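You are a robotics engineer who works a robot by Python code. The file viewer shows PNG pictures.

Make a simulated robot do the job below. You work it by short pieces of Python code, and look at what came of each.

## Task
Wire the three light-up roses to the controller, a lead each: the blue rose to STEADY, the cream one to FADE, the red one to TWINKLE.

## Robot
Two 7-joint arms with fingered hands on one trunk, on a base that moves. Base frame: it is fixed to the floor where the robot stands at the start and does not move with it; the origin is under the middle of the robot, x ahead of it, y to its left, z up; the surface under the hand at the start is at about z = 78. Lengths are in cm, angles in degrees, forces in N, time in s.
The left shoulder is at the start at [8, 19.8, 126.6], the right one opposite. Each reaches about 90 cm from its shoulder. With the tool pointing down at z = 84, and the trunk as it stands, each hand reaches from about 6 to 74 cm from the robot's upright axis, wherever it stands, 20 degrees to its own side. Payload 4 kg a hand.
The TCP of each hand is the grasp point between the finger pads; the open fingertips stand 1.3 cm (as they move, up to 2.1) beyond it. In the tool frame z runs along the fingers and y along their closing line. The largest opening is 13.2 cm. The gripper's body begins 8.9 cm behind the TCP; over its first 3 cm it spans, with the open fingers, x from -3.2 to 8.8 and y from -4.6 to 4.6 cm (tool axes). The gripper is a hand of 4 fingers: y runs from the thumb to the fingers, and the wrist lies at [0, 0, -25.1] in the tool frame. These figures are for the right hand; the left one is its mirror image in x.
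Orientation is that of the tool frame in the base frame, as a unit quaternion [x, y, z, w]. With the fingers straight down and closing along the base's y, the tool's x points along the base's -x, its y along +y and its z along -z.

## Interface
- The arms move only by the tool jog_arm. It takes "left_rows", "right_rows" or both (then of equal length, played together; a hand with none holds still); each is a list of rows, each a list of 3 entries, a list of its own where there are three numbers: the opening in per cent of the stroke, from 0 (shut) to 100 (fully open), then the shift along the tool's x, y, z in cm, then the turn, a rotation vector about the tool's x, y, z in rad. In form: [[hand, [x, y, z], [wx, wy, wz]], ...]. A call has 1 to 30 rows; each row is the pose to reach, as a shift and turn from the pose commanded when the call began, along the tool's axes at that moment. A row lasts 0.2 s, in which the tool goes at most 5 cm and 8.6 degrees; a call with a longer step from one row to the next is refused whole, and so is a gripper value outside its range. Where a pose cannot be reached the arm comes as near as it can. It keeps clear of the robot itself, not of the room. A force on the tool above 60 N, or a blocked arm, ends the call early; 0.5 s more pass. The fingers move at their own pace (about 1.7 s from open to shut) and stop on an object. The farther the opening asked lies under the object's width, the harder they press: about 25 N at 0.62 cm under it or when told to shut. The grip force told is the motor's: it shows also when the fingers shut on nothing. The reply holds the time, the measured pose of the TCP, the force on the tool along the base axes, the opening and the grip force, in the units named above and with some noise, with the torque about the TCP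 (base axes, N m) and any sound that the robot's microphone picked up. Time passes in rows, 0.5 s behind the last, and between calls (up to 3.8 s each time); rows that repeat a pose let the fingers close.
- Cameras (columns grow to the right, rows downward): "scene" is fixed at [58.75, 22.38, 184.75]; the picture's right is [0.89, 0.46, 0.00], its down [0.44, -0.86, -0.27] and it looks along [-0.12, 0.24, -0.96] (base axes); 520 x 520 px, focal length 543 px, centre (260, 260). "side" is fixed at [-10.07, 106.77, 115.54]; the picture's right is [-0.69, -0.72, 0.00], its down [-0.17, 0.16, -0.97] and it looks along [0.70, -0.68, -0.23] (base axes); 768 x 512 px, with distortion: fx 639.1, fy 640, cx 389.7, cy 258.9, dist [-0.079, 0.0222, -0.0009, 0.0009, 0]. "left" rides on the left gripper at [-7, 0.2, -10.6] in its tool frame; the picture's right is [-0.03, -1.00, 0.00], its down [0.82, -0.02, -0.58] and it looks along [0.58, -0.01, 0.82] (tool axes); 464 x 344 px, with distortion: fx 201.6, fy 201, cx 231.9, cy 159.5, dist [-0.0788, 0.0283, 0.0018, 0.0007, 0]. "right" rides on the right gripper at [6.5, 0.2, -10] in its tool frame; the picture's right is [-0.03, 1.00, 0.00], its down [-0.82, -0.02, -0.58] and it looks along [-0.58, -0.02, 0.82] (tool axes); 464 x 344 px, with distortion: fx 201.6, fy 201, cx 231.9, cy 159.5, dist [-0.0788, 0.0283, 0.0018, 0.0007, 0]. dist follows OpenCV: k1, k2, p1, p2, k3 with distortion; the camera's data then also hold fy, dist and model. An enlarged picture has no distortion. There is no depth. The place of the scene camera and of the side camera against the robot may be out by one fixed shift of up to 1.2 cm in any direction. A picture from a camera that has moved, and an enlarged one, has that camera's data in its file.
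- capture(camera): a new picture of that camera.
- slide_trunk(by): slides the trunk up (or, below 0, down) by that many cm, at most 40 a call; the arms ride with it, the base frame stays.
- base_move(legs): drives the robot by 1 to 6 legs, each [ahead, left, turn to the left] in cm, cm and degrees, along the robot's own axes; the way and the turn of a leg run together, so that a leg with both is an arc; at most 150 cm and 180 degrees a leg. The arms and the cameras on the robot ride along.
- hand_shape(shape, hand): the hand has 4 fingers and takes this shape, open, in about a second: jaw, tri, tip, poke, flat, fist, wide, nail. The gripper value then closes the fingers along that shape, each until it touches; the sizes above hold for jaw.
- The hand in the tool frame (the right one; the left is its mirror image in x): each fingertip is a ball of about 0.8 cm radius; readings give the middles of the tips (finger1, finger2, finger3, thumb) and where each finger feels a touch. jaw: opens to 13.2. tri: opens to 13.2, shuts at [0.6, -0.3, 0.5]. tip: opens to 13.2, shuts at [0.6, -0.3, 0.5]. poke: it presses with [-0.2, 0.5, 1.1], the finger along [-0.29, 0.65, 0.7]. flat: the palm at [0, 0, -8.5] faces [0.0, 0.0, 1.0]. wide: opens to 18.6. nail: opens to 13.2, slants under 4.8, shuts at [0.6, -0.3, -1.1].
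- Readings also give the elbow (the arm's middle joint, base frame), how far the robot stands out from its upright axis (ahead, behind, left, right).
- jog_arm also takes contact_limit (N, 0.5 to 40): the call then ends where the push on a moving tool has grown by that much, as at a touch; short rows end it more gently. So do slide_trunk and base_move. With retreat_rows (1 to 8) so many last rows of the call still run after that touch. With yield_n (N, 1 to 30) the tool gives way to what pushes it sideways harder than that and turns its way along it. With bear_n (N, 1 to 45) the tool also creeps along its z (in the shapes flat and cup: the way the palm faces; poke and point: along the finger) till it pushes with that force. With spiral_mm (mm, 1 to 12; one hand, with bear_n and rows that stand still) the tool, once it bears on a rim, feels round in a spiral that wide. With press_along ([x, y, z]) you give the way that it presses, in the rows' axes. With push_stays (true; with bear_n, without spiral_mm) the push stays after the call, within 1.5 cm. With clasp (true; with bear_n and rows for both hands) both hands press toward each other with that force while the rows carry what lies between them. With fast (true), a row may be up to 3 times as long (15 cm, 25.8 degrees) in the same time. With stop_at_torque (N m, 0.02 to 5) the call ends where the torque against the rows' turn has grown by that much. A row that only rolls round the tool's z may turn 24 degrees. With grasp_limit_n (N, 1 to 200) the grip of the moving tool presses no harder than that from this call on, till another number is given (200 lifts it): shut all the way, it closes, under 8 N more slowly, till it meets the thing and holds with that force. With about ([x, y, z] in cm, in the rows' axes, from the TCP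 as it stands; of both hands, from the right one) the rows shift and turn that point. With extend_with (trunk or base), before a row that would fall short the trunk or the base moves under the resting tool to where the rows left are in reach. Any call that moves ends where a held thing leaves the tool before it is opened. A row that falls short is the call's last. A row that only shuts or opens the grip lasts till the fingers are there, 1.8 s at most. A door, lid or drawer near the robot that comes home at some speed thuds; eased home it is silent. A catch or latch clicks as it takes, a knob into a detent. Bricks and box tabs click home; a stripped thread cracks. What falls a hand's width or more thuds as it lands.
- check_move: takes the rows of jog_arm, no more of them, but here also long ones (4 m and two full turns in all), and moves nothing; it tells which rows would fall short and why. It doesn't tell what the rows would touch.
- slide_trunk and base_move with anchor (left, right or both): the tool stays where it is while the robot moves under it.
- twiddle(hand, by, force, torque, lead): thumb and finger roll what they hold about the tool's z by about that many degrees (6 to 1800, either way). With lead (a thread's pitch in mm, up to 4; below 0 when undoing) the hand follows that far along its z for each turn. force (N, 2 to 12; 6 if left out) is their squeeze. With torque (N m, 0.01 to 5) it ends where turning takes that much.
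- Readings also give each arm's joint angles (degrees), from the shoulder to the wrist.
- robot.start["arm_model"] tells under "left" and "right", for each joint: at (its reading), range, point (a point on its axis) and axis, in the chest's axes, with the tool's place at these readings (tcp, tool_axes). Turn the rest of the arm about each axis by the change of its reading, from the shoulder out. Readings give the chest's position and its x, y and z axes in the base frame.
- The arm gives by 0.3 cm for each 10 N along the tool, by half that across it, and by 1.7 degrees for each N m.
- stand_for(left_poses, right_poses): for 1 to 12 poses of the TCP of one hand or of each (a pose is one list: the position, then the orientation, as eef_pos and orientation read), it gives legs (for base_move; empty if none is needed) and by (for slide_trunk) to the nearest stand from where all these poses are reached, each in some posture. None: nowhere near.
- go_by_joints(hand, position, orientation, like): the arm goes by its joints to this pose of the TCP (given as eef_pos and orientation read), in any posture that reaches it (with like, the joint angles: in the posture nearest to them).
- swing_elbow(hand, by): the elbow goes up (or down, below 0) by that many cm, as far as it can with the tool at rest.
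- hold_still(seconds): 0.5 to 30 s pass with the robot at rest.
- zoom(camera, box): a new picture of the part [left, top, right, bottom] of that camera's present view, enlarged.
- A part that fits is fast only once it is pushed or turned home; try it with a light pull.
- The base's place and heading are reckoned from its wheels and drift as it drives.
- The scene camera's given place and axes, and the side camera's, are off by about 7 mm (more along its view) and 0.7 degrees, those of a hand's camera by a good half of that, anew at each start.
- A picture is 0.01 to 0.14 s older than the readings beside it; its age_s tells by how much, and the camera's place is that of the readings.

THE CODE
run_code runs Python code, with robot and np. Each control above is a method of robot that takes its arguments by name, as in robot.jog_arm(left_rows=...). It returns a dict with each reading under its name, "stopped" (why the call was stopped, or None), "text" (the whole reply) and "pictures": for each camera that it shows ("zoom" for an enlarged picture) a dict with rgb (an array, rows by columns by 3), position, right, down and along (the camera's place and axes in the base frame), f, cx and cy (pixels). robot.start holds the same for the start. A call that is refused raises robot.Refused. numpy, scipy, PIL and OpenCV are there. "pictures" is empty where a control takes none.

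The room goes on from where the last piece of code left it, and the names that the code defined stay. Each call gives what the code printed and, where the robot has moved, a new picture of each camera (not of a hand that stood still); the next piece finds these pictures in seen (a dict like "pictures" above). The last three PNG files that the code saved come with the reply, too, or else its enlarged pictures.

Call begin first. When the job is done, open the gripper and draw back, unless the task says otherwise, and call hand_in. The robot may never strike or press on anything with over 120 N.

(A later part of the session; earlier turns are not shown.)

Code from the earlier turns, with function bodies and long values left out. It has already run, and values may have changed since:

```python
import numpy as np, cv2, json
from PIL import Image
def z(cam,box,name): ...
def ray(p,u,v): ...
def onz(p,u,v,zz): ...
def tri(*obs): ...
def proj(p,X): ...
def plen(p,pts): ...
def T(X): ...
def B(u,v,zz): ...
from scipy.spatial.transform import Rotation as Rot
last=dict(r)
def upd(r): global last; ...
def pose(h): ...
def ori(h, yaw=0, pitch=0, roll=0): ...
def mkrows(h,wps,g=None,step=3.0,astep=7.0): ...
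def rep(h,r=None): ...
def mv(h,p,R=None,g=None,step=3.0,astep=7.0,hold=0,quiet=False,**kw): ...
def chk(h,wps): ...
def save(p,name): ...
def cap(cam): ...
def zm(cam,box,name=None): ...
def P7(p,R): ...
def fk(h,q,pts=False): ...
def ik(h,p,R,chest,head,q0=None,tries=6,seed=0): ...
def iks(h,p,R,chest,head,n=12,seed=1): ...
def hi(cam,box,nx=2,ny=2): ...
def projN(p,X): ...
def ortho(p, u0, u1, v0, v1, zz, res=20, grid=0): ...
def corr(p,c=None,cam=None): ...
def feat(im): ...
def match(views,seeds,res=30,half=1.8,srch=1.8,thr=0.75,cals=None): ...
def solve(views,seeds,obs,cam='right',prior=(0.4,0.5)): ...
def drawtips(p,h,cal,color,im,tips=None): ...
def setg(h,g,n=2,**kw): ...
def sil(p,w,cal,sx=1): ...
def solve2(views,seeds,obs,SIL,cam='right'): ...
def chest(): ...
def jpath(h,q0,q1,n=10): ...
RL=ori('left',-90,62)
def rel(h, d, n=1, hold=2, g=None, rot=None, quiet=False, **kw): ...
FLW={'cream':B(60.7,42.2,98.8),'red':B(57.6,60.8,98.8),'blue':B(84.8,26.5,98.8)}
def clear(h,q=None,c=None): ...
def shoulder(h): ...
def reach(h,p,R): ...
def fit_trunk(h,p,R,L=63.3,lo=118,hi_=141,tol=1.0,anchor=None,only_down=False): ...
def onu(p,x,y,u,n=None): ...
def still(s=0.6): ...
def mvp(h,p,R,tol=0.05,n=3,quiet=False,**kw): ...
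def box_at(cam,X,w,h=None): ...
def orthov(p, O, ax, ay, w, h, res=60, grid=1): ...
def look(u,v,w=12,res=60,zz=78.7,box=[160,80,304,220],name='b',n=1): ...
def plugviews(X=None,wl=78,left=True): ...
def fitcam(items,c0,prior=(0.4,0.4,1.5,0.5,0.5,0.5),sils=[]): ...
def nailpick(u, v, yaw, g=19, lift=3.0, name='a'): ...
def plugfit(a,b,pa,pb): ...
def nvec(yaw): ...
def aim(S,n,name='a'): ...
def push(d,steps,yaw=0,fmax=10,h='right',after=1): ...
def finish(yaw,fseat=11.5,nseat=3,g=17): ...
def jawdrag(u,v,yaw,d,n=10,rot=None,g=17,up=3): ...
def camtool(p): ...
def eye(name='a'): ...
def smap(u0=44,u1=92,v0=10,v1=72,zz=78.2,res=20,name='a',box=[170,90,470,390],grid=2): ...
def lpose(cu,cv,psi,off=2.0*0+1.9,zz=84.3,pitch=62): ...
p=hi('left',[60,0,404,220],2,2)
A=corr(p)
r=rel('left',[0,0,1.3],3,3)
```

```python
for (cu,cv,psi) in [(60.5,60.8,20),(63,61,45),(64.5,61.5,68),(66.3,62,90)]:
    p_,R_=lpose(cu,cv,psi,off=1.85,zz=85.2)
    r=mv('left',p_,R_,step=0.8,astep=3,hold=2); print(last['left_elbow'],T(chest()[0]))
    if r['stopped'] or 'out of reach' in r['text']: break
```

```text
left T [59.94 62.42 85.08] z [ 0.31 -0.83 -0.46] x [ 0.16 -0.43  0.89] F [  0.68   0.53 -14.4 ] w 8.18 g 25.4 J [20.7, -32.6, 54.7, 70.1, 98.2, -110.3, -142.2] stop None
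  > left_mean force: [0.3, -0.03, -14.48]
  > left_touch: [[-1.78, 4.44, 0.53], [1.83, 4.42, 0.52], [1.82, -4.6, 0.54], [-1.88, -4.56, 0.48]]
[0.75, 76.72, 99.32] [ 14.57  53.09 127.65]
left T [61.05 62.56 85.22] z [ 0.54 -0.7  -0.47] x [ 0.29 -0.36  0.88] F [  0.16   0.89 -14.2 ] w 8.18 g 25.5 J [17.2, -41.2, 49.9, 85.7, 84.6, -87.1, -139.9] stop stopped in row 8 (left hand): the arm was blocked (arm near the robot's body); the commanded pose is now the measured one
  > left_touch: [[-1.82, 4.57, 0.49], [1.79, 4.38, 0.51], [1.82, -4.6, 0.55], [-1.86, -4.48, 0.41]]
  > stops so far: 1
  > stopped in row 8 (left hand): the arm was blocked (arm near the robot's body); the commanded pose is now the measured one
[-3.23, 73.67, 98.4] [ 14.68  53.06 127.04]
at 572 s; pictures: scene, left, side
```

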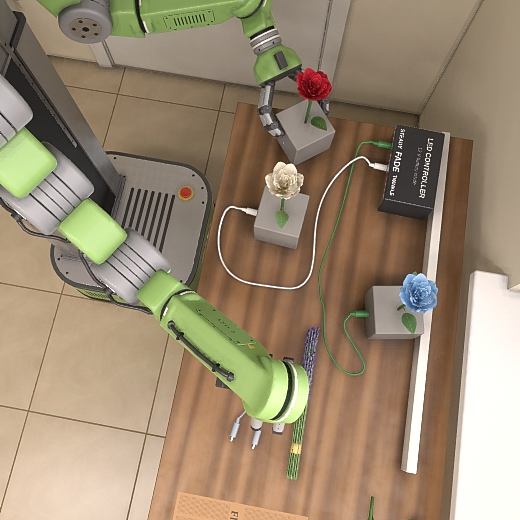

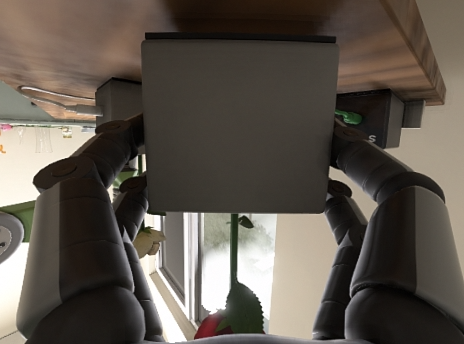

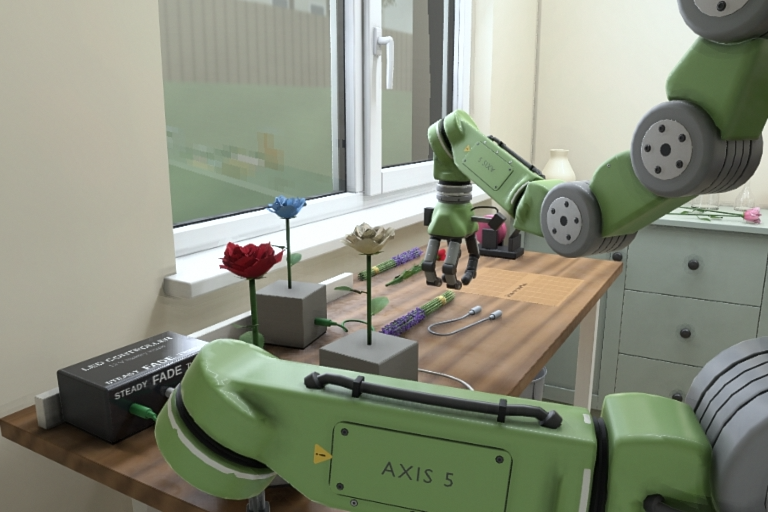

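```python
wp=[lpose(cu,cv,psi,off=1.85,zz=85.2) for (cu,cv,psi) in [(64.5,61,45),(66,61.5,60),(66.3,62,75),(66.3,62,90)]]
chk('left',wp)
ret=(B(66.3-1.85-7,62,88.5),ori('left',0,62))
print(robot.stand_for(left_poses=[P7(*w) for w in wp+[ret]])['text'])
print(last['stands out'])
zm('scene',[0,0,260,300],'a')
```

```text
every row is in reach
left fingertips at the last pose, as now bent (base frame): [[45.0, 73.0, 83.4], [46.6, 73.4, 86.6], [43.8, 82.9, 86.6], [42.1, 82.4, 83.3]]
legs: []
by: 0.0
[55.6, 27.5, 32.8, 51.3]
at 572 s; pictures: scene, side, a.png
```

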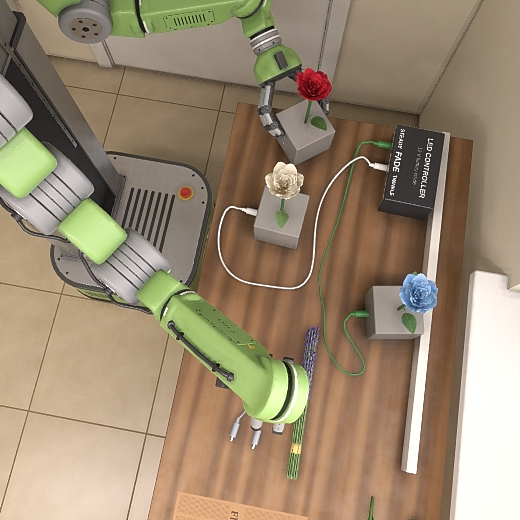

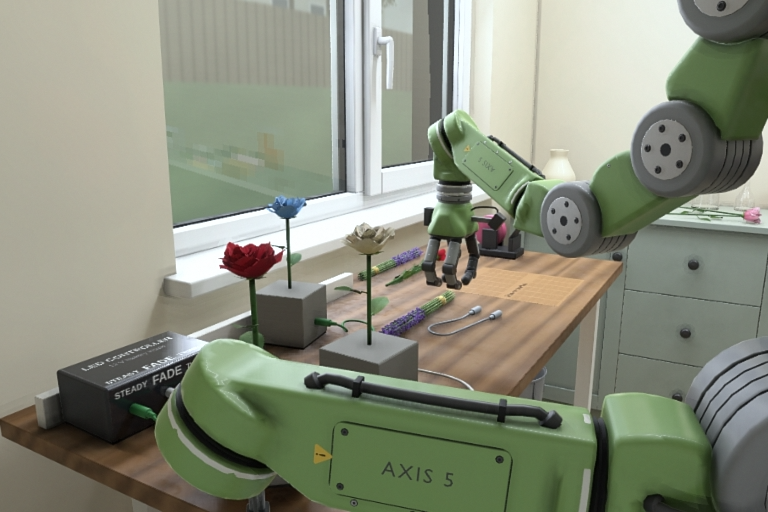

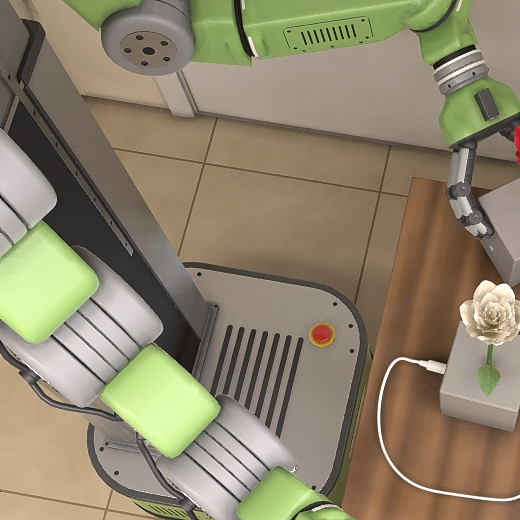

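```python
BASE0=list(last['robot x, y, heading'])
r=upd(robot.base_move(legs=[[-12,0,0]],anchor='left')); rep('left',r); rep('right'); print(last['robot x, y, heading'],T(chest()[0]))
if not r['stopped']:
  for (cu,cv,psi) in [(63,61,50),(64.5,61.5,68),(66.3,62,90)]:
    p_,R_=lpose(cu,cv,psi,off=1.85,zz=85.2)
    r=mv('left',p_,R_,step=0.8,astep=3,hold=2); print(T(last['left_elbow']),T(chest()[0]))
    if r['stopped'] or 'out of reach' in r['text']: break
```

```text
left T [60.97 62.26 85.14] z [ 0.54 -0.7  -0.47] x [ 0.29 -0.37  0.88] F [ -0.12  -0.07 -14.5 ] w 8.18 g 25.1 J [11.7, -16.2, 45.0, 66.4, 81.0, -81.7, -138.3] stop None
  > left_touch: [[-1.75, 4.5, 0.48], [1.79, 4.42, 0.49], [1.76, -4.56, 0.5], [-1.89, -4.48, 0.51]]
  > stops so far: 1
right T [52.19  8.19 84.98] z [ 0.01  0.   -1.  ] x [-1.   -0.   -0.01] F [ 0.26 -0.18 -0.6 ] w 1.89 g 0.1 J [30.2, 17.8, 26.1, 69.5, 119.8, 148.5, -1.5] stop None
[-13.42, 51.41, 15.6] [  2.64  53.28 127.14]
left T [61.5  62.34 85.24] z [ 0.68 -0.57 -0.47] x [ 0.36 -0.3   0.88] F [ -0.27   0.5  -14.6 ] w 8.18 g 24.8 J [7.1, -23.4, 46.2, 73.1, 68.3, -65.3, -132.5] stop None
  > left_mean force: [0.04, 0.22, -14.69]
  > left_touch: [[-1.81, 4.47, 0.51], [1.85, 4.38, 0.53], [1.81, -4.58, 0.5], [-1.91, -4.52, 0.47]]
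  > stops so far: 1
[13.7  73.14 97.56] [  2.64  53.27 127.14]
left T [62.71 62.15 85.28] z [ 0.82 -0.33 -0.47] x [ 0.44 -0.18  0.88] F [ -0.24  -0.45 -14.2 ] w 8.17 g 24.7 J [-3.6, -29.7, 49.8, 75.5, 37.3, -43.7, -108.5] stop None
  > left_mean force: [0.1, 0.11, -14.83]
  > left_touch: [[-1.81, 4.5, 0.57], [1.81, 4.46, 0.51], [1.76, -4.61, 0.52], [-1.94, -4.55, 0.57]]
  > stops so far: 1
[11.35 72.79 98.29] [  2.63  53.26 127.14]
left T [64.47 61.99 85.18] z [ 0.88  0.   -0.47] x [0.47 0.   0.88] F [  0.05   0.51 -14.4 ] w 8.17 g 25.1 J [-18.2, -25.9, 49.4, 71.7, -17.0, -43.9, -46.2] stop None
  > left_mean force: [0.05, 0.03, -14.74]
  > left_touch: [[-1.78, 4.48, 0.5], [1.84, 4.43, 0.4], [1.83, -4.57, 0.47], [-1.78, -4.47, 0.44]]
  > stops so far: 1
[12.88 71.84 97.92] [  2.65  53.26 127.14]
at 583 s; pictures: scene, right, left, side
```

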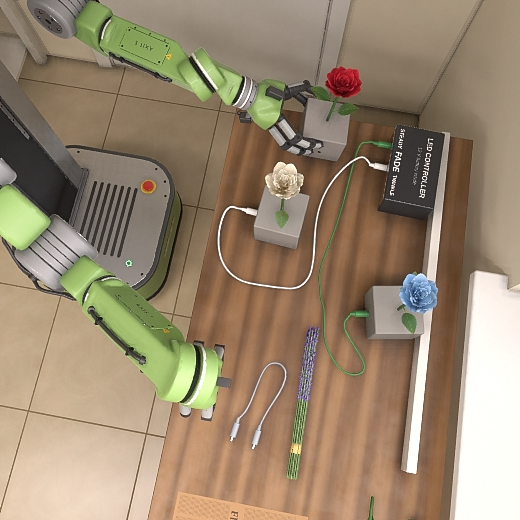

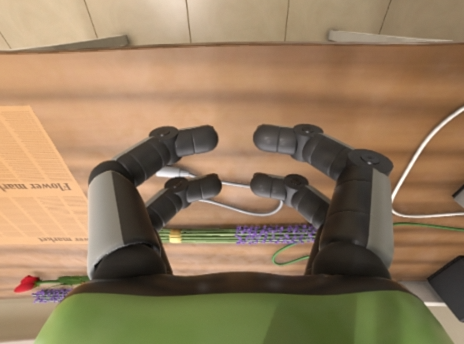

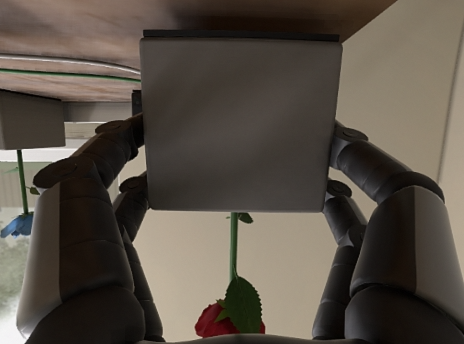

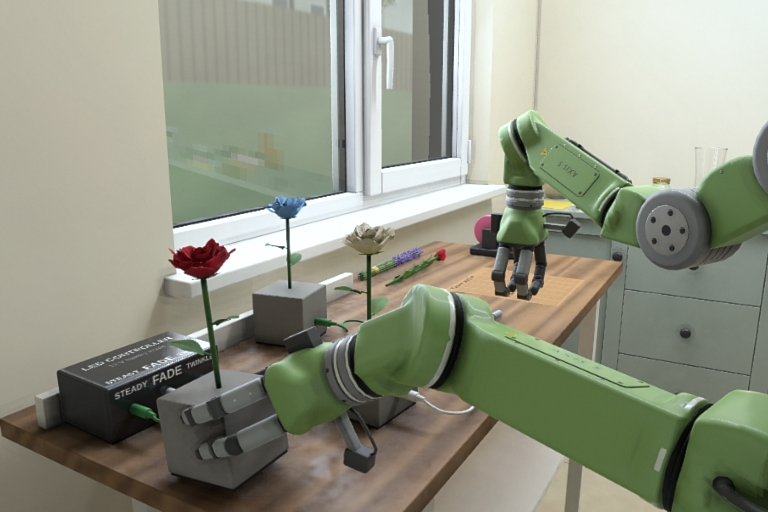

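```python
r=rel('left',[-0.2,0,0],3,1,rot=[0,-3.5,0])
def setdown(maxd=2.0,target=-3.0):
    for i in range(14):
        F=T(last.get('left_mean force'))[2]
        d=0.25 if (F<-13 and i<int(maxd/0.25)) else 0.12
        r=rel('left',[0,0,-d],1,3,quiet=True); F=T(r['left_mean force']); print(T(pose('left')[0]),F,r['left_ft_torque'])
        if F[2]>target: break
still(); setdown()
r=setg('left',85,2); rep('left',r)
r=rel('left',[-7,0,3.7],6,1)
zm('side',[100,220,400,512],'a')
```

```text
left T [64.37 61.9  85.1 ] z [ 0.91  0.   -0.42] x [ 0.42 -0.    0.91] F [ -0.29   0.09 -14.4 ] w 8.17 g 25.4 J [-18.9, -25.8, 46.5, 72.7, -23.6, -39.5, -42.4] stop None
  > left_touch: [[-1.77, 4.42, 0.48], [1.7, 4.46, 0.53], [1.82, -4.58, 0.55], [-1.82, -4.51, 0.48]]
  > stops so far: 1
[64.34 62.01 84.75] [ -0.02  -0.04 -14.88] [-0.1, 0.26, -0.02]
[64.28 61.89 84.58] [ -0.17   0.16 -14.53] [-0.08, 0.24, 0.03]
[64.27 61.86 84.42] [  0.31   0.37 -14.37] [-0.09, 0.21, -0.01]
[64.27 62.01 84.23] [ -1.34  -0.01 -11.4 ] [-0.09, 0.12, 0.01]
[64.25 62.   84.19] [-2.4  -0.24 -9.3 ] [-0.04, 0.08, 0.0]
[64.3  61.87 84.17] [-3.75  0.19 -6.71] [-0.06, 0.05, -0.01]
[64.29 61.89 84.16] [-3.27 -0.72 -7.2 ] [-0.01, 0.03, 0.04]
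[64.27 61.87 84.13] [-4.27  1.49 -4.44] [-0.05, 0.01, 0.01]
[64.27 61.87 84.12] [-3.78  2.64 -4.09] [-0.04, -0.01, -0.01]
[64.17 62.04 84.12] [-4.5   3.5  -0.34] [-0.06, 0.05, 0.02]
left T [64.11 61.96 84.21] z [ 0.91  0.   -0.41] x [0.41 0.   0.91] F [-0.08  0.44  1.2 ] w 11.05 g 0.0 J [-18.8, -25.2, 44.9, 72.0, -25.6, -37.5, -40.9] stop None
  > left_mean force: [0.03, -0.14, -1.9]
  > stops so far: 1
left T [57.27 62.04 87.16] z [ 0.91  0.   -0.42] x [0.42 0.   0.91] F [0.39 0.61 0.7 ] w 11.05 g 0.0 J [-23.7, -40.0, 49.4, 86.4, -25.9, -44.8, -36.5] stop None
  > stops so far: 1
at 600 s; pictures: scene, left, side, a.png
```

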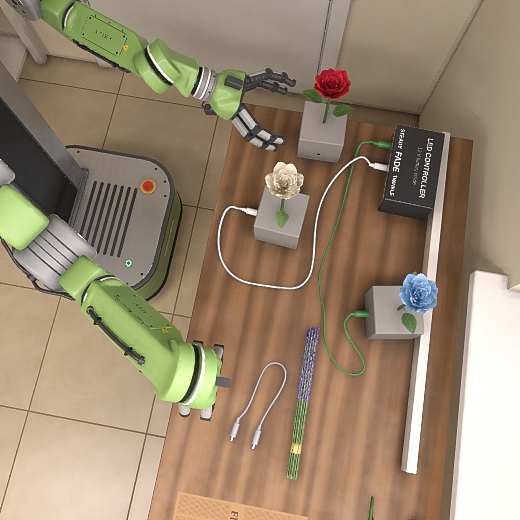

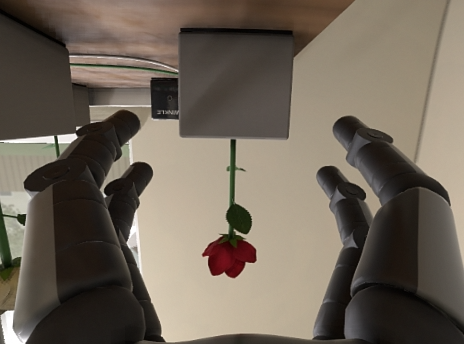

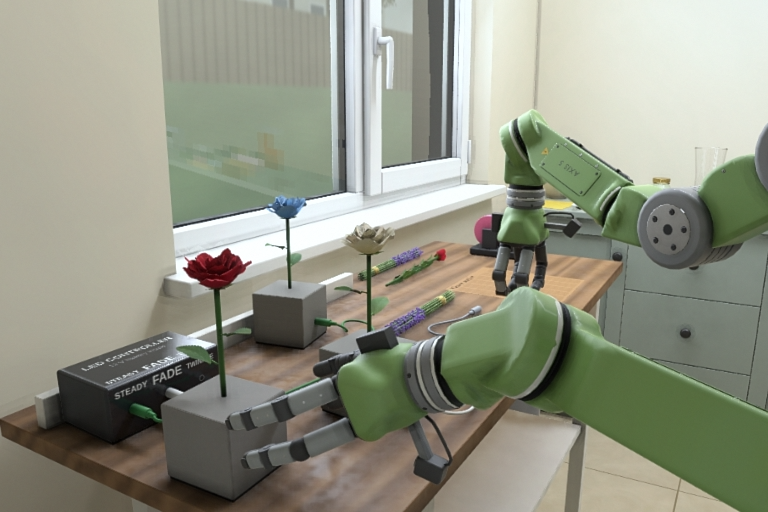

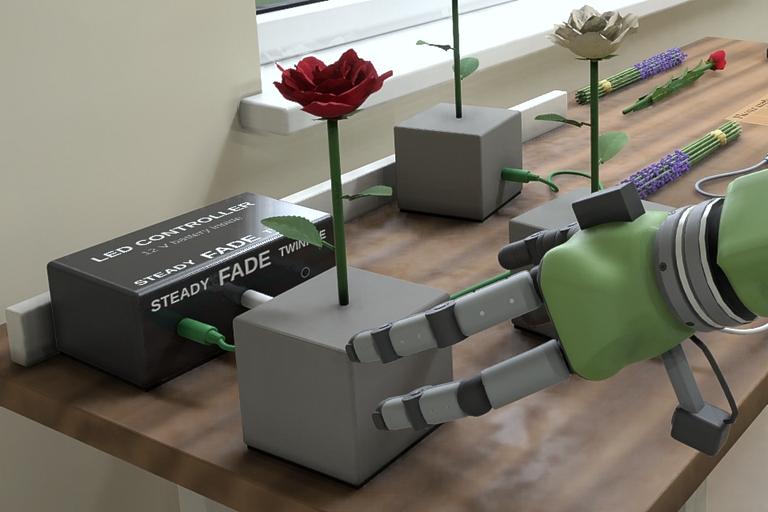

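```python
mv('left',B(55.5,73,90),ori('left',-20,64),step=2,astep=5,hold=1)
mv('left',B(57,78,94),ori('left',-60,62),step=2,astep=5,hold=1)
mv('left',B(60,76,94),ori('left',-90,62),step=2,astep=5,hold=1)
r=upd(robot.slide_trunk(by=8))
r=upd(robot.base_move(legs=[[12,0,0.4]])); rep('left',r); rep('right'); print(last['robot x, y, heading'],BASE0,T(chest()[0]))
r=upd(robot.hand_shape(shape='jaw',hand='right')); setg('right',17,2)
mv('right',B(62,5,88),ori('right',-96),hold=1,quiet=True)
mv('right',B(61,3,84),ori('right',-96),hold=2)
p=look(62,3,w=16,res=48,zz=78.63,box=[120,40,344,220],n=2)
```

```text
left T [56.23 67.94 88.6 ] z [ 0.89 -0.17 -0.43] x [ 0.42 -0.08  0.9 ] F [0.28 0.23 0.7 ] w 11.05 g 0.1 J [-0.4, -44.6, 47.8, 96.9, 25.7, -42.4, -94.9] stop stopped in row 5 (left hand): the arm was blocked (arm near the robot's body); the commanded pose is now the measured one
  > stops so far: 2
  > stopped in row 5 (left hand): the arm was blocked (arm near the robot's body); the commanded pose is now the measured one
left T [57.1  78.15 93.63] z [ 0.44 -0.76 -0.47] x [ 0.24 -0.4   0.88] F [0.03 0.1  0.6 ] w 11.05 g 0.1 J [35.6, -5.3, 50.7, 63.0, 110.5, -128.2, -119.7] stop None
  > stops so far: 2
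left T [59.93 75.91 94.08] z [ 0.   -0.88 -0.47] x [-0.01 -0.47  0.88] F [-0.21 -0.35  0.2 ] w 11.05 g 0.1 J [28.0, 27.7, 39.1, 27.8, 128.9, -156.8, -121.8] stop None
  > stops so far: 2
left T [ 72.55  75.8  101.99] z [ 0.   -0.88 -0.47] x [-0.   -0.47  0.88] F [ 0.49 -0.46  0.7 ] w 11.05 g 0.0 J [28.0, 27.5, 40.5, 26.6, 128.7, -156.6, -122.0] stop None
  > stops so far: 2
right T [64.83  8.1  92.84] z [ 0.01 -0.   -1.  ] x [-1.   -0.   -0.01] F [-0.33  0.31  0.4 ] w 1.89 g 0.0 J [30.1, 14.5, 37.0, 62.6, 118.3, 150.3, -3.0] stop None
[-1.53, 55.12, 16.0] [-1.44, 55.11, 16.0] [ 15.    53.02 133.13]
right T [60.92  3.05 84.05] z [ 0. -0. -1.] x [ 0.11  0.99 -0.  ] F [ 1.21 -0.15  0.2 ] w 2.36 g 0.2 J [37.3, 23.4, 7.1, 74.5, 131.8, 132.0, 99.8] stop None
  > right_mean force: [0.2, -0.63, -0.78]
  > stops so far: 2
at 618 s; pictures: scene, right, left, side, b.png
```

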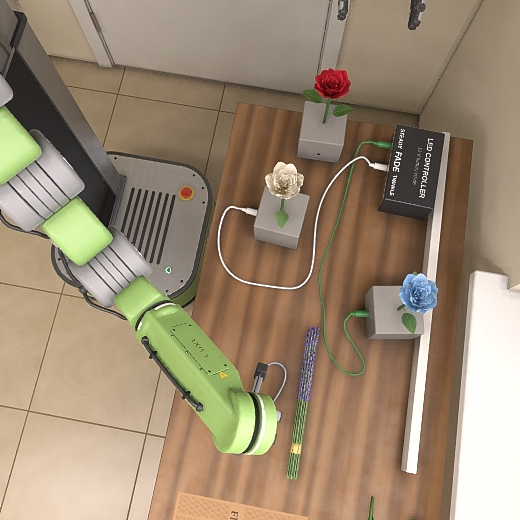

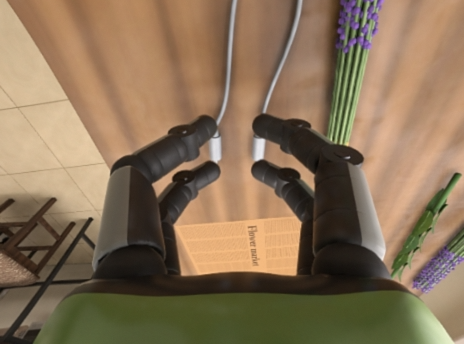

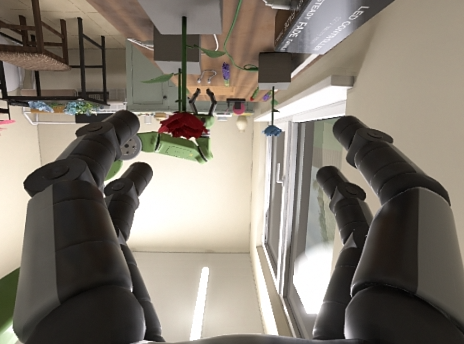

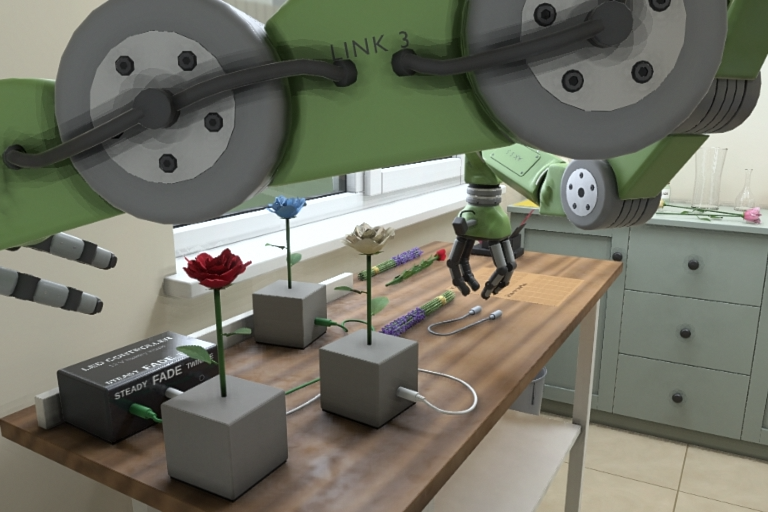

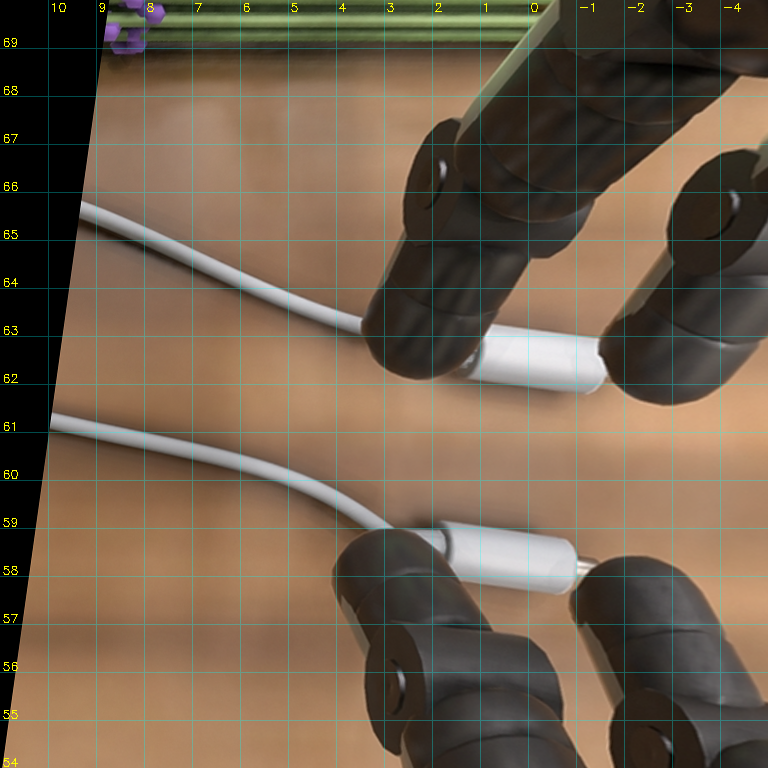

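```python
jawdrag(58.6,2.15,-98,(-4.5,0.3))
mv('right',B(62.7,2,82.5),ori('right',-98),hold=2,quiet=True)
p=look(60,3,w=18,res=44,zz=78.63,box=[100,40,344,220],n=2)
```

```text
right T [58.71  1.97 79.48] z [-0.  0. -1.] x [0.14 0.99 0.  ] F [0.57 0.14 0.6 ] w 2.36 g 0.1 J [40.0, 23.0, 3.0, 72.1, 138.4, 121.4, 105.4] stop None
right T [58.68  1.93 79.48] z [-0.  0. -1.] x [0.14 0.99 0.  ] F [0.03 0.1  3.1 ] w 0.34 g 1.6 J [40.1, 23.1, 2.9, 71.9, 138.4, 121.3, 105.4] stop None
  > right_mean force: [-0.21, -0.07, 1.9]
  > right_touch: [-, [-1.94, 0.5, 0.66], [-1.78, -0.63, 0.69], -]
  > stops so far: 2
right T [54.18  2.14 79.47] z [-0.  0. -1.] x [0.14 0.99 0.  ] F [1.26 0.04 3.3 ] w 0.53 g 0.0 J [43.5, 15.1, 6.0, 80.0, 135.5, 126.3, 98.9] stop None
  > right_touch: [-, [-1.91, 0.59, 0.7], [-1.78, -0.59, 0.72], -]
  > stops so far: 2
at 633 s; pictures: scene, right, side, a.png, b.png
```

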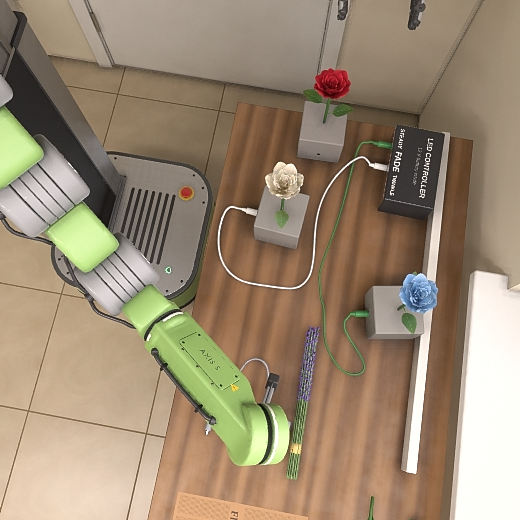

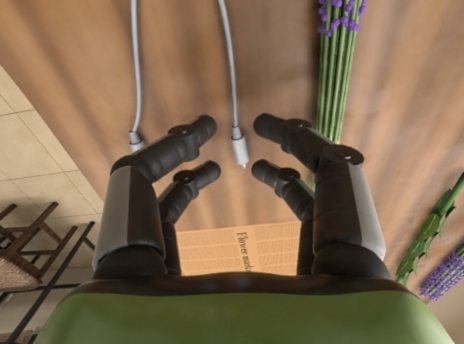

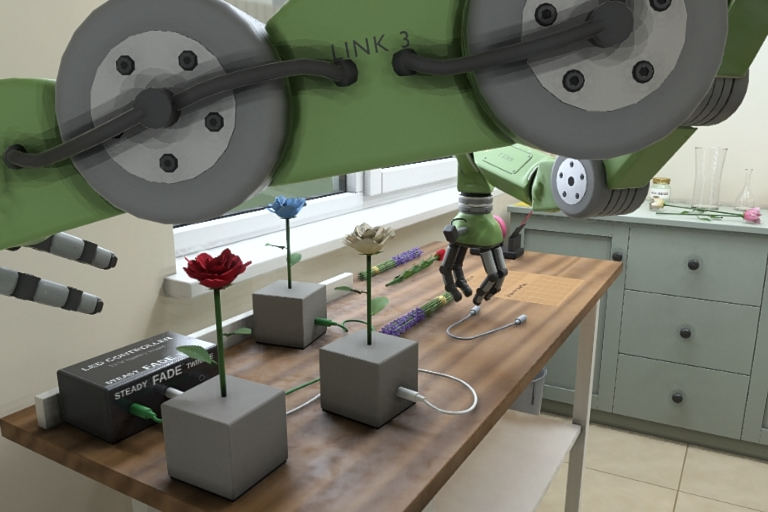

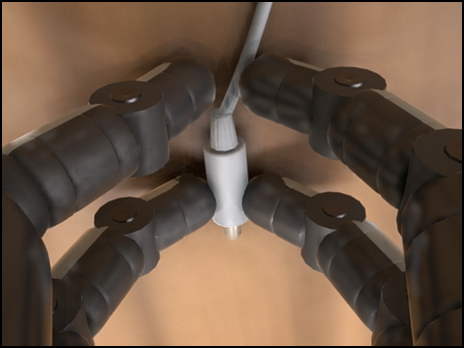

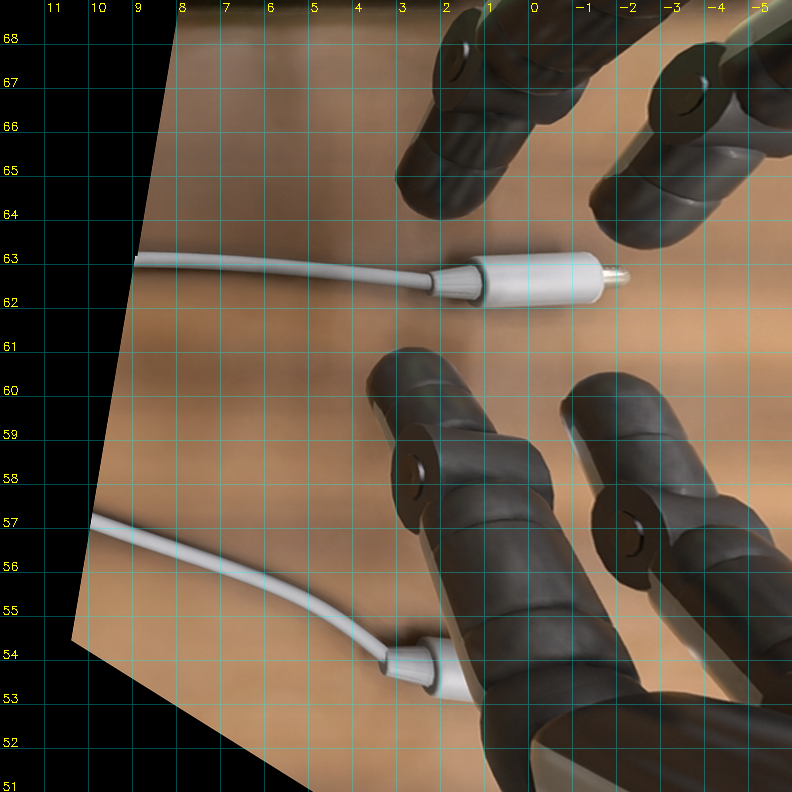

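```python
mv('right',B(62.6,2.1,84),ori('right',-90),hold=1,quiet=True)
r=upd(robot.hand_shape(shape='nail',hand='right'))
nailpick(62.6,2.1,-90,g=17,name='a')
```

```text
reach 59.00786357926165 {'cream': array([20.7, 31.4, 20.6]), 'red': array([34.4, 50.2, 33.9]), 'blue': array([22.8, 24.2, 36.2])}
right T [62.51  2.02 77.69] z [-0. -0. -1.] x [ 0.  1. -0.] F [ 0.07 -0.12 -0.1 ] w 2.23 g 0.0 J [36.9, 31.1, -0.7, 60.8, 143.7, 111.4, 106.1] stop stopped in row 10 (right hand): the force on the tool changed by as much as was asked; the commanded pose now lies on the row's line, as far along as the tool got
  > stops so far: 2
  > stopped in row 10 (right hand): the force on the tool changed by as much as was asked; the commanded pose now lies on the row's line, as far along as the tool got
right T [62.56  2.06 77.74] z [-0. -0. -1.] x [ 0.  1. -0.] F [0.25 0.13 2.  ] w 0.14 g 6.2 J [36.9, 31.2, -0.7, 60.7, 143.7, 111.4, 106.1] stop None
  > right_mean force: [0.13, -0.36, 4.09]
  > right_touch: [[1.8, 0.44, -0.39], [-1.87, 0.6, -1.07], [-1.8, -0.52, -0.86], [1.67, -0.59, -0.25]]
  > stops so far: 2
right T [62.53  2.25 80.97] z [-0. -0. -1.] x [ 0.  1. -0.] F [ 0.32  0.01 -0.2 ] w 0.02 g 20.2 J [36.8, 28.8, 3.1, 65.3, 138.9, 120.2, 101.4] stop None
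  > right_mean force: [0.01, 0.07, -0.16]
  > right_touch: [-, [-2.02, 0.54, -0.97], [-1.8, -0.47, -0.85], -]
  > stops so far: 2
[[1.81, 0.48, -1.01], [-1.83, 1.08, -1.24], [-1.76, -0.94, -1.21], [1.94, -0.74, -1.03]]
at 649 s; pictures: scene, right, side, a.png
```

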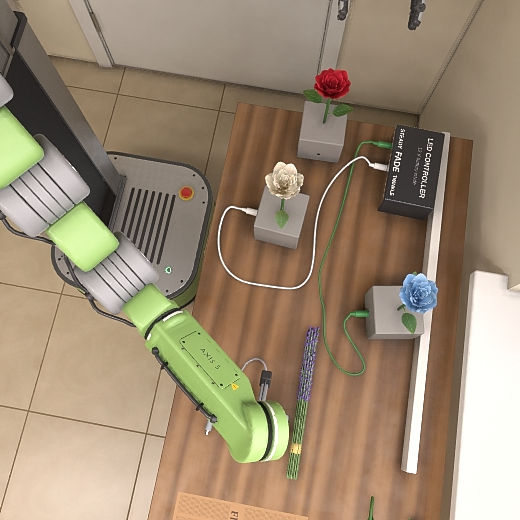

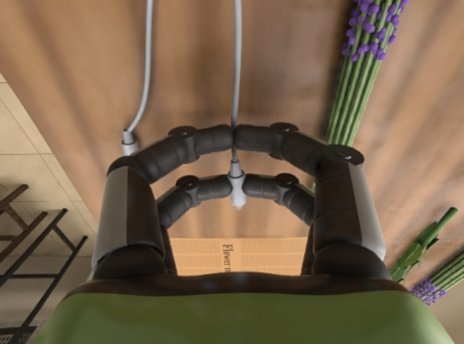

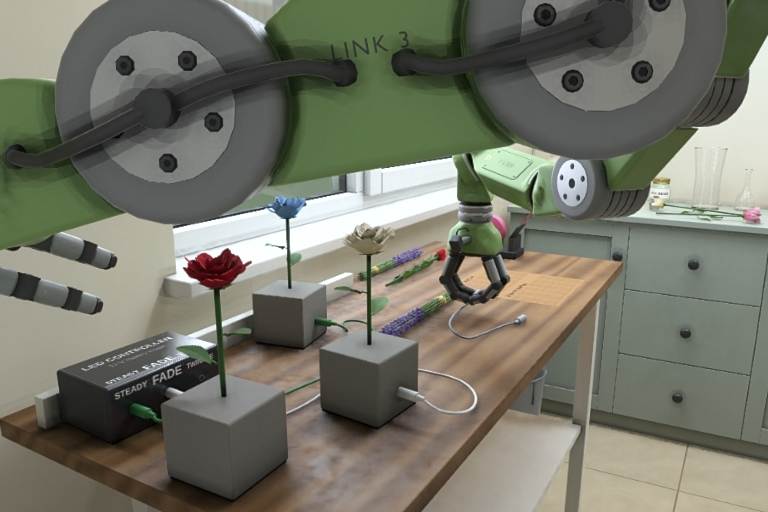

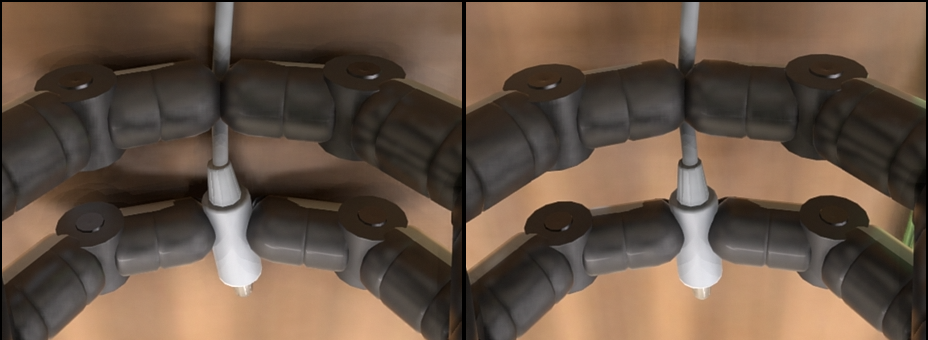

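```python
r=upd(robot.slide_trunk(by=8))
mv('right',B(61,5,100),ori('right',-90),step=1.5,hold=1,quiet=True)
mv('right',B(62,6,111),ori('right',-60),step=1.5,astep=4,hold=1); print(T(chest()[0]))
mv('right',B(69,16,111),ori('right',90),step=1,astep=6,hold=3); print(T(chest()[0]))
zm('side',[300,0,600,380],'a')
```

```text
right T [ 61.97   5.73 110.82] z [-0.  0. -1.] x [-0.5   0.86  0.  ] F [ 0.7  -0.11  0.5 ] w 0.02 g 20.0 J [34.1, 8.2, 64.6, 45.5, 105.0, 165.0, 39.7] stop None
  > right_touch: [-, [-1.86, 0.6, -0.97], [-1.85, -0.49, -0.85], -]
  > stops so far: 2
[ 15.    53.03 143.18]
right T [ 69.06  16.06 111.  ] z [ 0. -0. -1.] x [-0. -1.  0.] F [-0.73  0.01  0.1 ] w 0.02 g 20.3 J [19.5, 8.7, 80.6, 19.5, 126.8, 139.0, -73.3] stop None
  > right_mean force: [-0.17, -0.1, -0.48]
  > right_touch: [-, [-1.95, 0.59, -0.87], [-1.82, -0.43, -0.96], -]
  > stops so far: 2
[ 14.96  53.13 143.02]
at 662 s; pictures: scene, right, left, side, a.png
```

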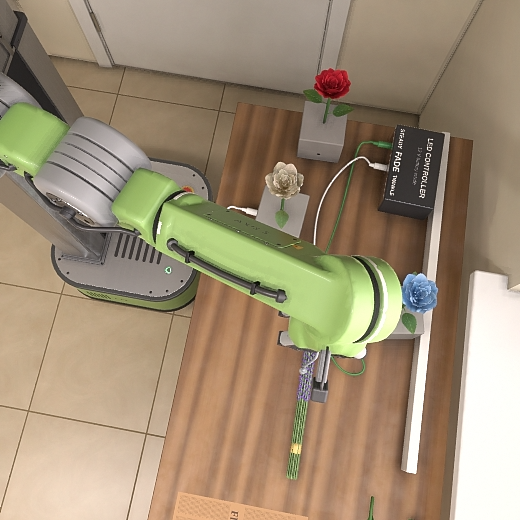

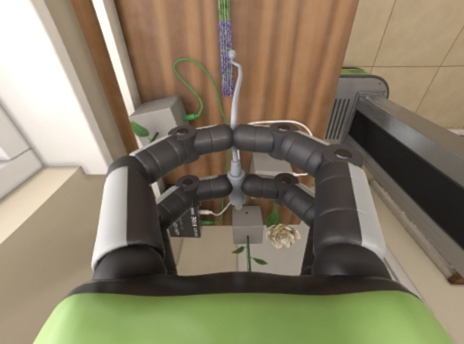

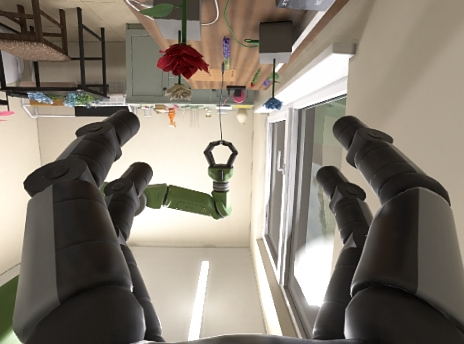

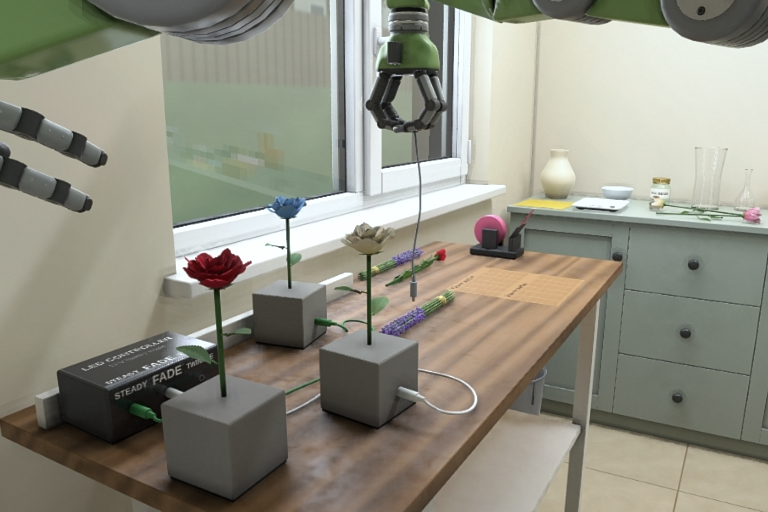

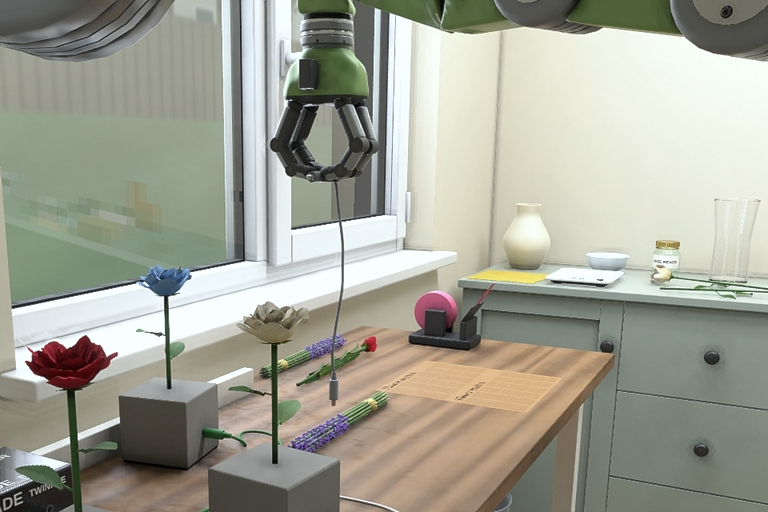

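```python
mv('right',B(73.5,30,112),ori('right',90),step=1,hold=1,quiet=True)
mv('right',B(74,39,112),ori('right',90),step=1,hold=1,quiet=True)
mv('right',B(81,39,110),ori('right',95),step=0.8,hold=3); print(T(chest()[0]))
still(2)
p=hi('right',[130,0,334,130],2,1); save(p,'a')
q=hi('left',box_at('left',B(81,35,90),140),1,1); save(q,'b')
s=hi('side',[200,150,420,400],1,1); save(s,'c')
```

```text
right T [ 81.01  39.18 110.09] z [-0. -0. -1.] x [ 0.08 -1.    0.  ] F [-0.71  0.42  1.1 ] w 0.02 g 20.1 J [-6.5, 40.9, 42.2, 20.2, 133.3, 129.4, -45.5] stop None
  > right_mean force: [0.06, 0.11, -0.06]
  > right_touch: [-, [-1.94, 0.57, -0.76], [-1.81, -0.46, -0.91], -]
  > stops so far: 2
[ 15.03  53.19 143.15]
at 677 s; pictures: scene, right, side, a.png, b.png, c.png
```

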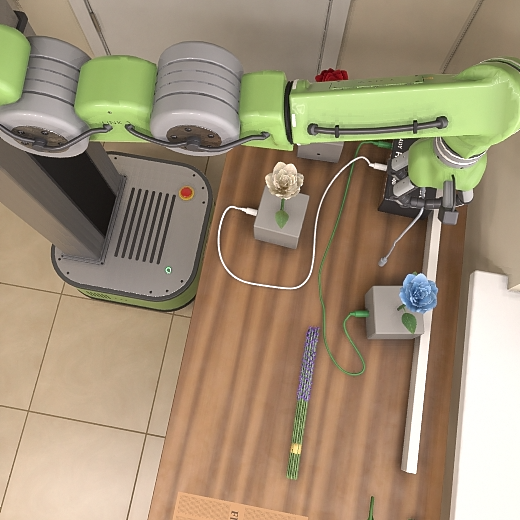

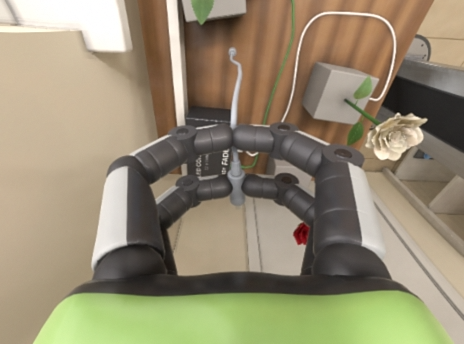

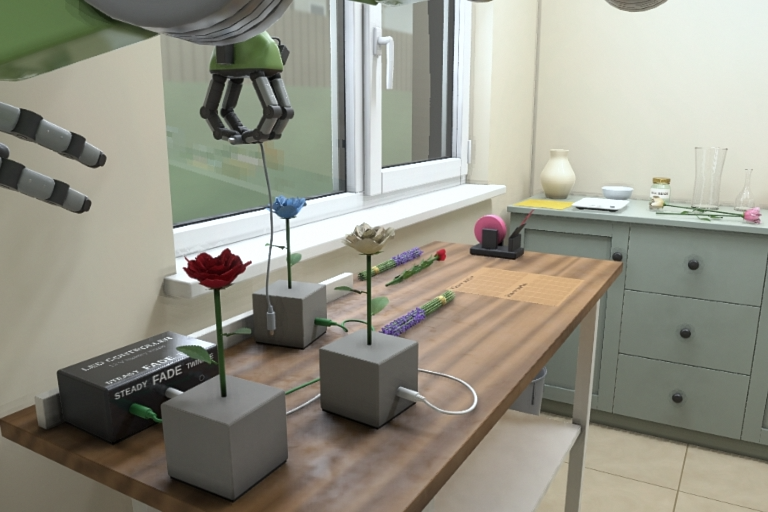

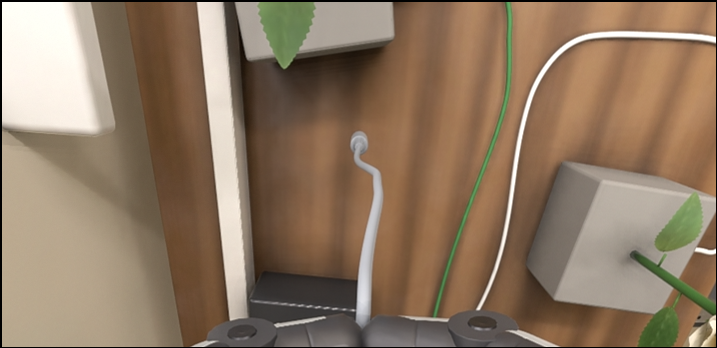

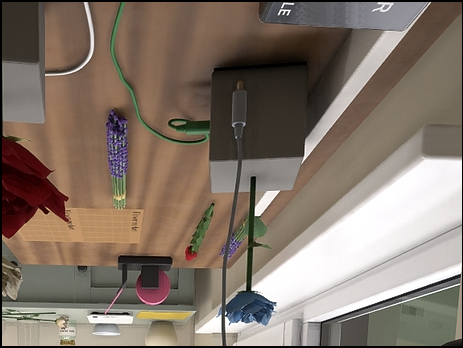

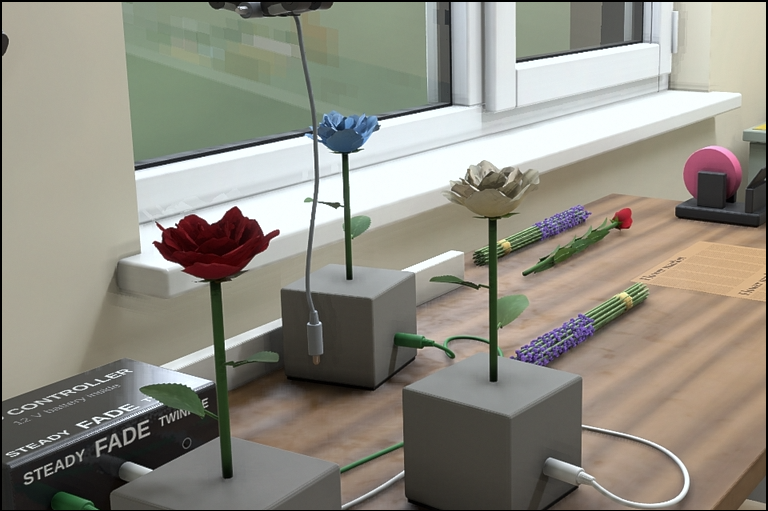

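```python
import inspect
FLW['red']=B(66.1,62,98.8)
save(cap('scene'),'a'); save(cap('side'),'b'); save(cap('right'),'c')
rep('right'); rep('left'); print(chest())
```

```text
right T [ 81.    39.19 110.11] z [-0. -0. -1.] x [ 0.08 -1.    0.  ] F [ 0.19 -0.06 -0.2 ] w 0.02 g 20.2 J [-6.5, 40.8, 42.3, 20.2, 133.3, 129.5, -45.6] stop None
left T [ 72.33  75.95 110.15] z [ 0.   -0.89 -0.47] x [-0.   -0.47  0.89] F [ 0.55  0.78 -0.1 ] w 11.05 g 0.0 J [28.0, 29.4, 30.2, 35.3, 129.1, -157.0, -121.5] stop None
(array([ -0.9 ,  55.26, 143.15]), 16.0)
at 677 s; pictures: a.png, b.png, c.png
```

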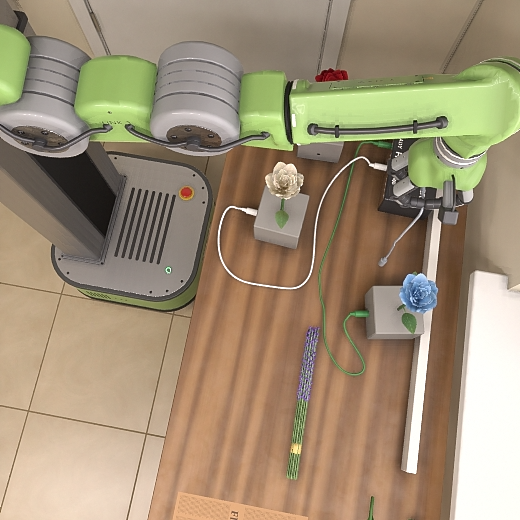

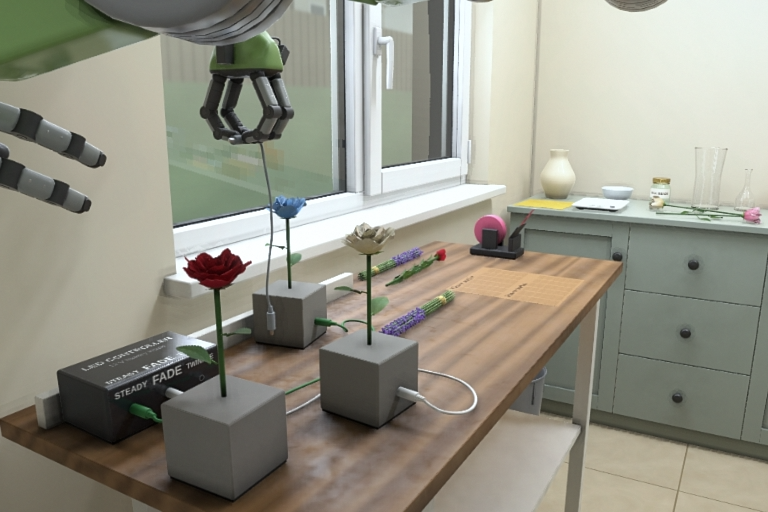

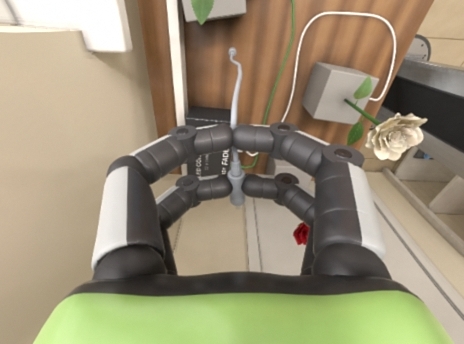

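```python
print(shoulder('right'))
R95=ori('right',95)
r=mv('right',B(81,39.2,105.3),R95,step=1.0,hold=3)
a=zm('side',[200,180,400,380]); 
r=mv('right',B(77,40.5,103),ori('right',93),step=0.8,hold=3)
b=zm('side',[200,180,400,380])
Image.fromarray(np.hstack([a['rgb'],b['rgb']])).save('a.png')
print(clear('right'))
```

```text
[ 11.98  38.17 143.15]
right T [ 80.99  39.03 105.37] z [ 0.01 -0.   -1.  ] x [ 0.09 -1.    0.  ] F [ 0.11  0.38 -0.9 ] w 0.02 g 20.3 J [-6.5, 39.3, 36.1, 23.8, 137.8, 122.2, -41.7] stop None
  > right_mean force: [0.02, 0.38, -0.3]
  > right_touch: [-, [-1.94, 0.59, -0.76], [-1.79, -0.53, -0.91], -]
  > stops so far: 2
right T [ 77.11  40.47 102.91] z [-0.  0. -1.] x [ 0.05 -1.   -0.  ] F [-0.39  0.43 -1.  ] w 0.02 g 20.0 J [-8.3, 25.5, 45.4, 30.4, 135.6, 126.3, -40.2] stop None
  > right_mean force: [-0.06, 0.12, -0.69]
  > right_touch: [-, [-1.85, 0.68, -0.76], [-1.8, -0.5, -0.92], -]
  > stops so far: 2
({'cream': array([19.4, 11.9, 20.5]), 'red': array([26.3, 18.2, 30.8]), 'blue': array([23.6, 11.7, 36.6])}, array([ 46.54,  36.37, 125.97]))
at 681 s; pictures: scene, right, side, a.png
```

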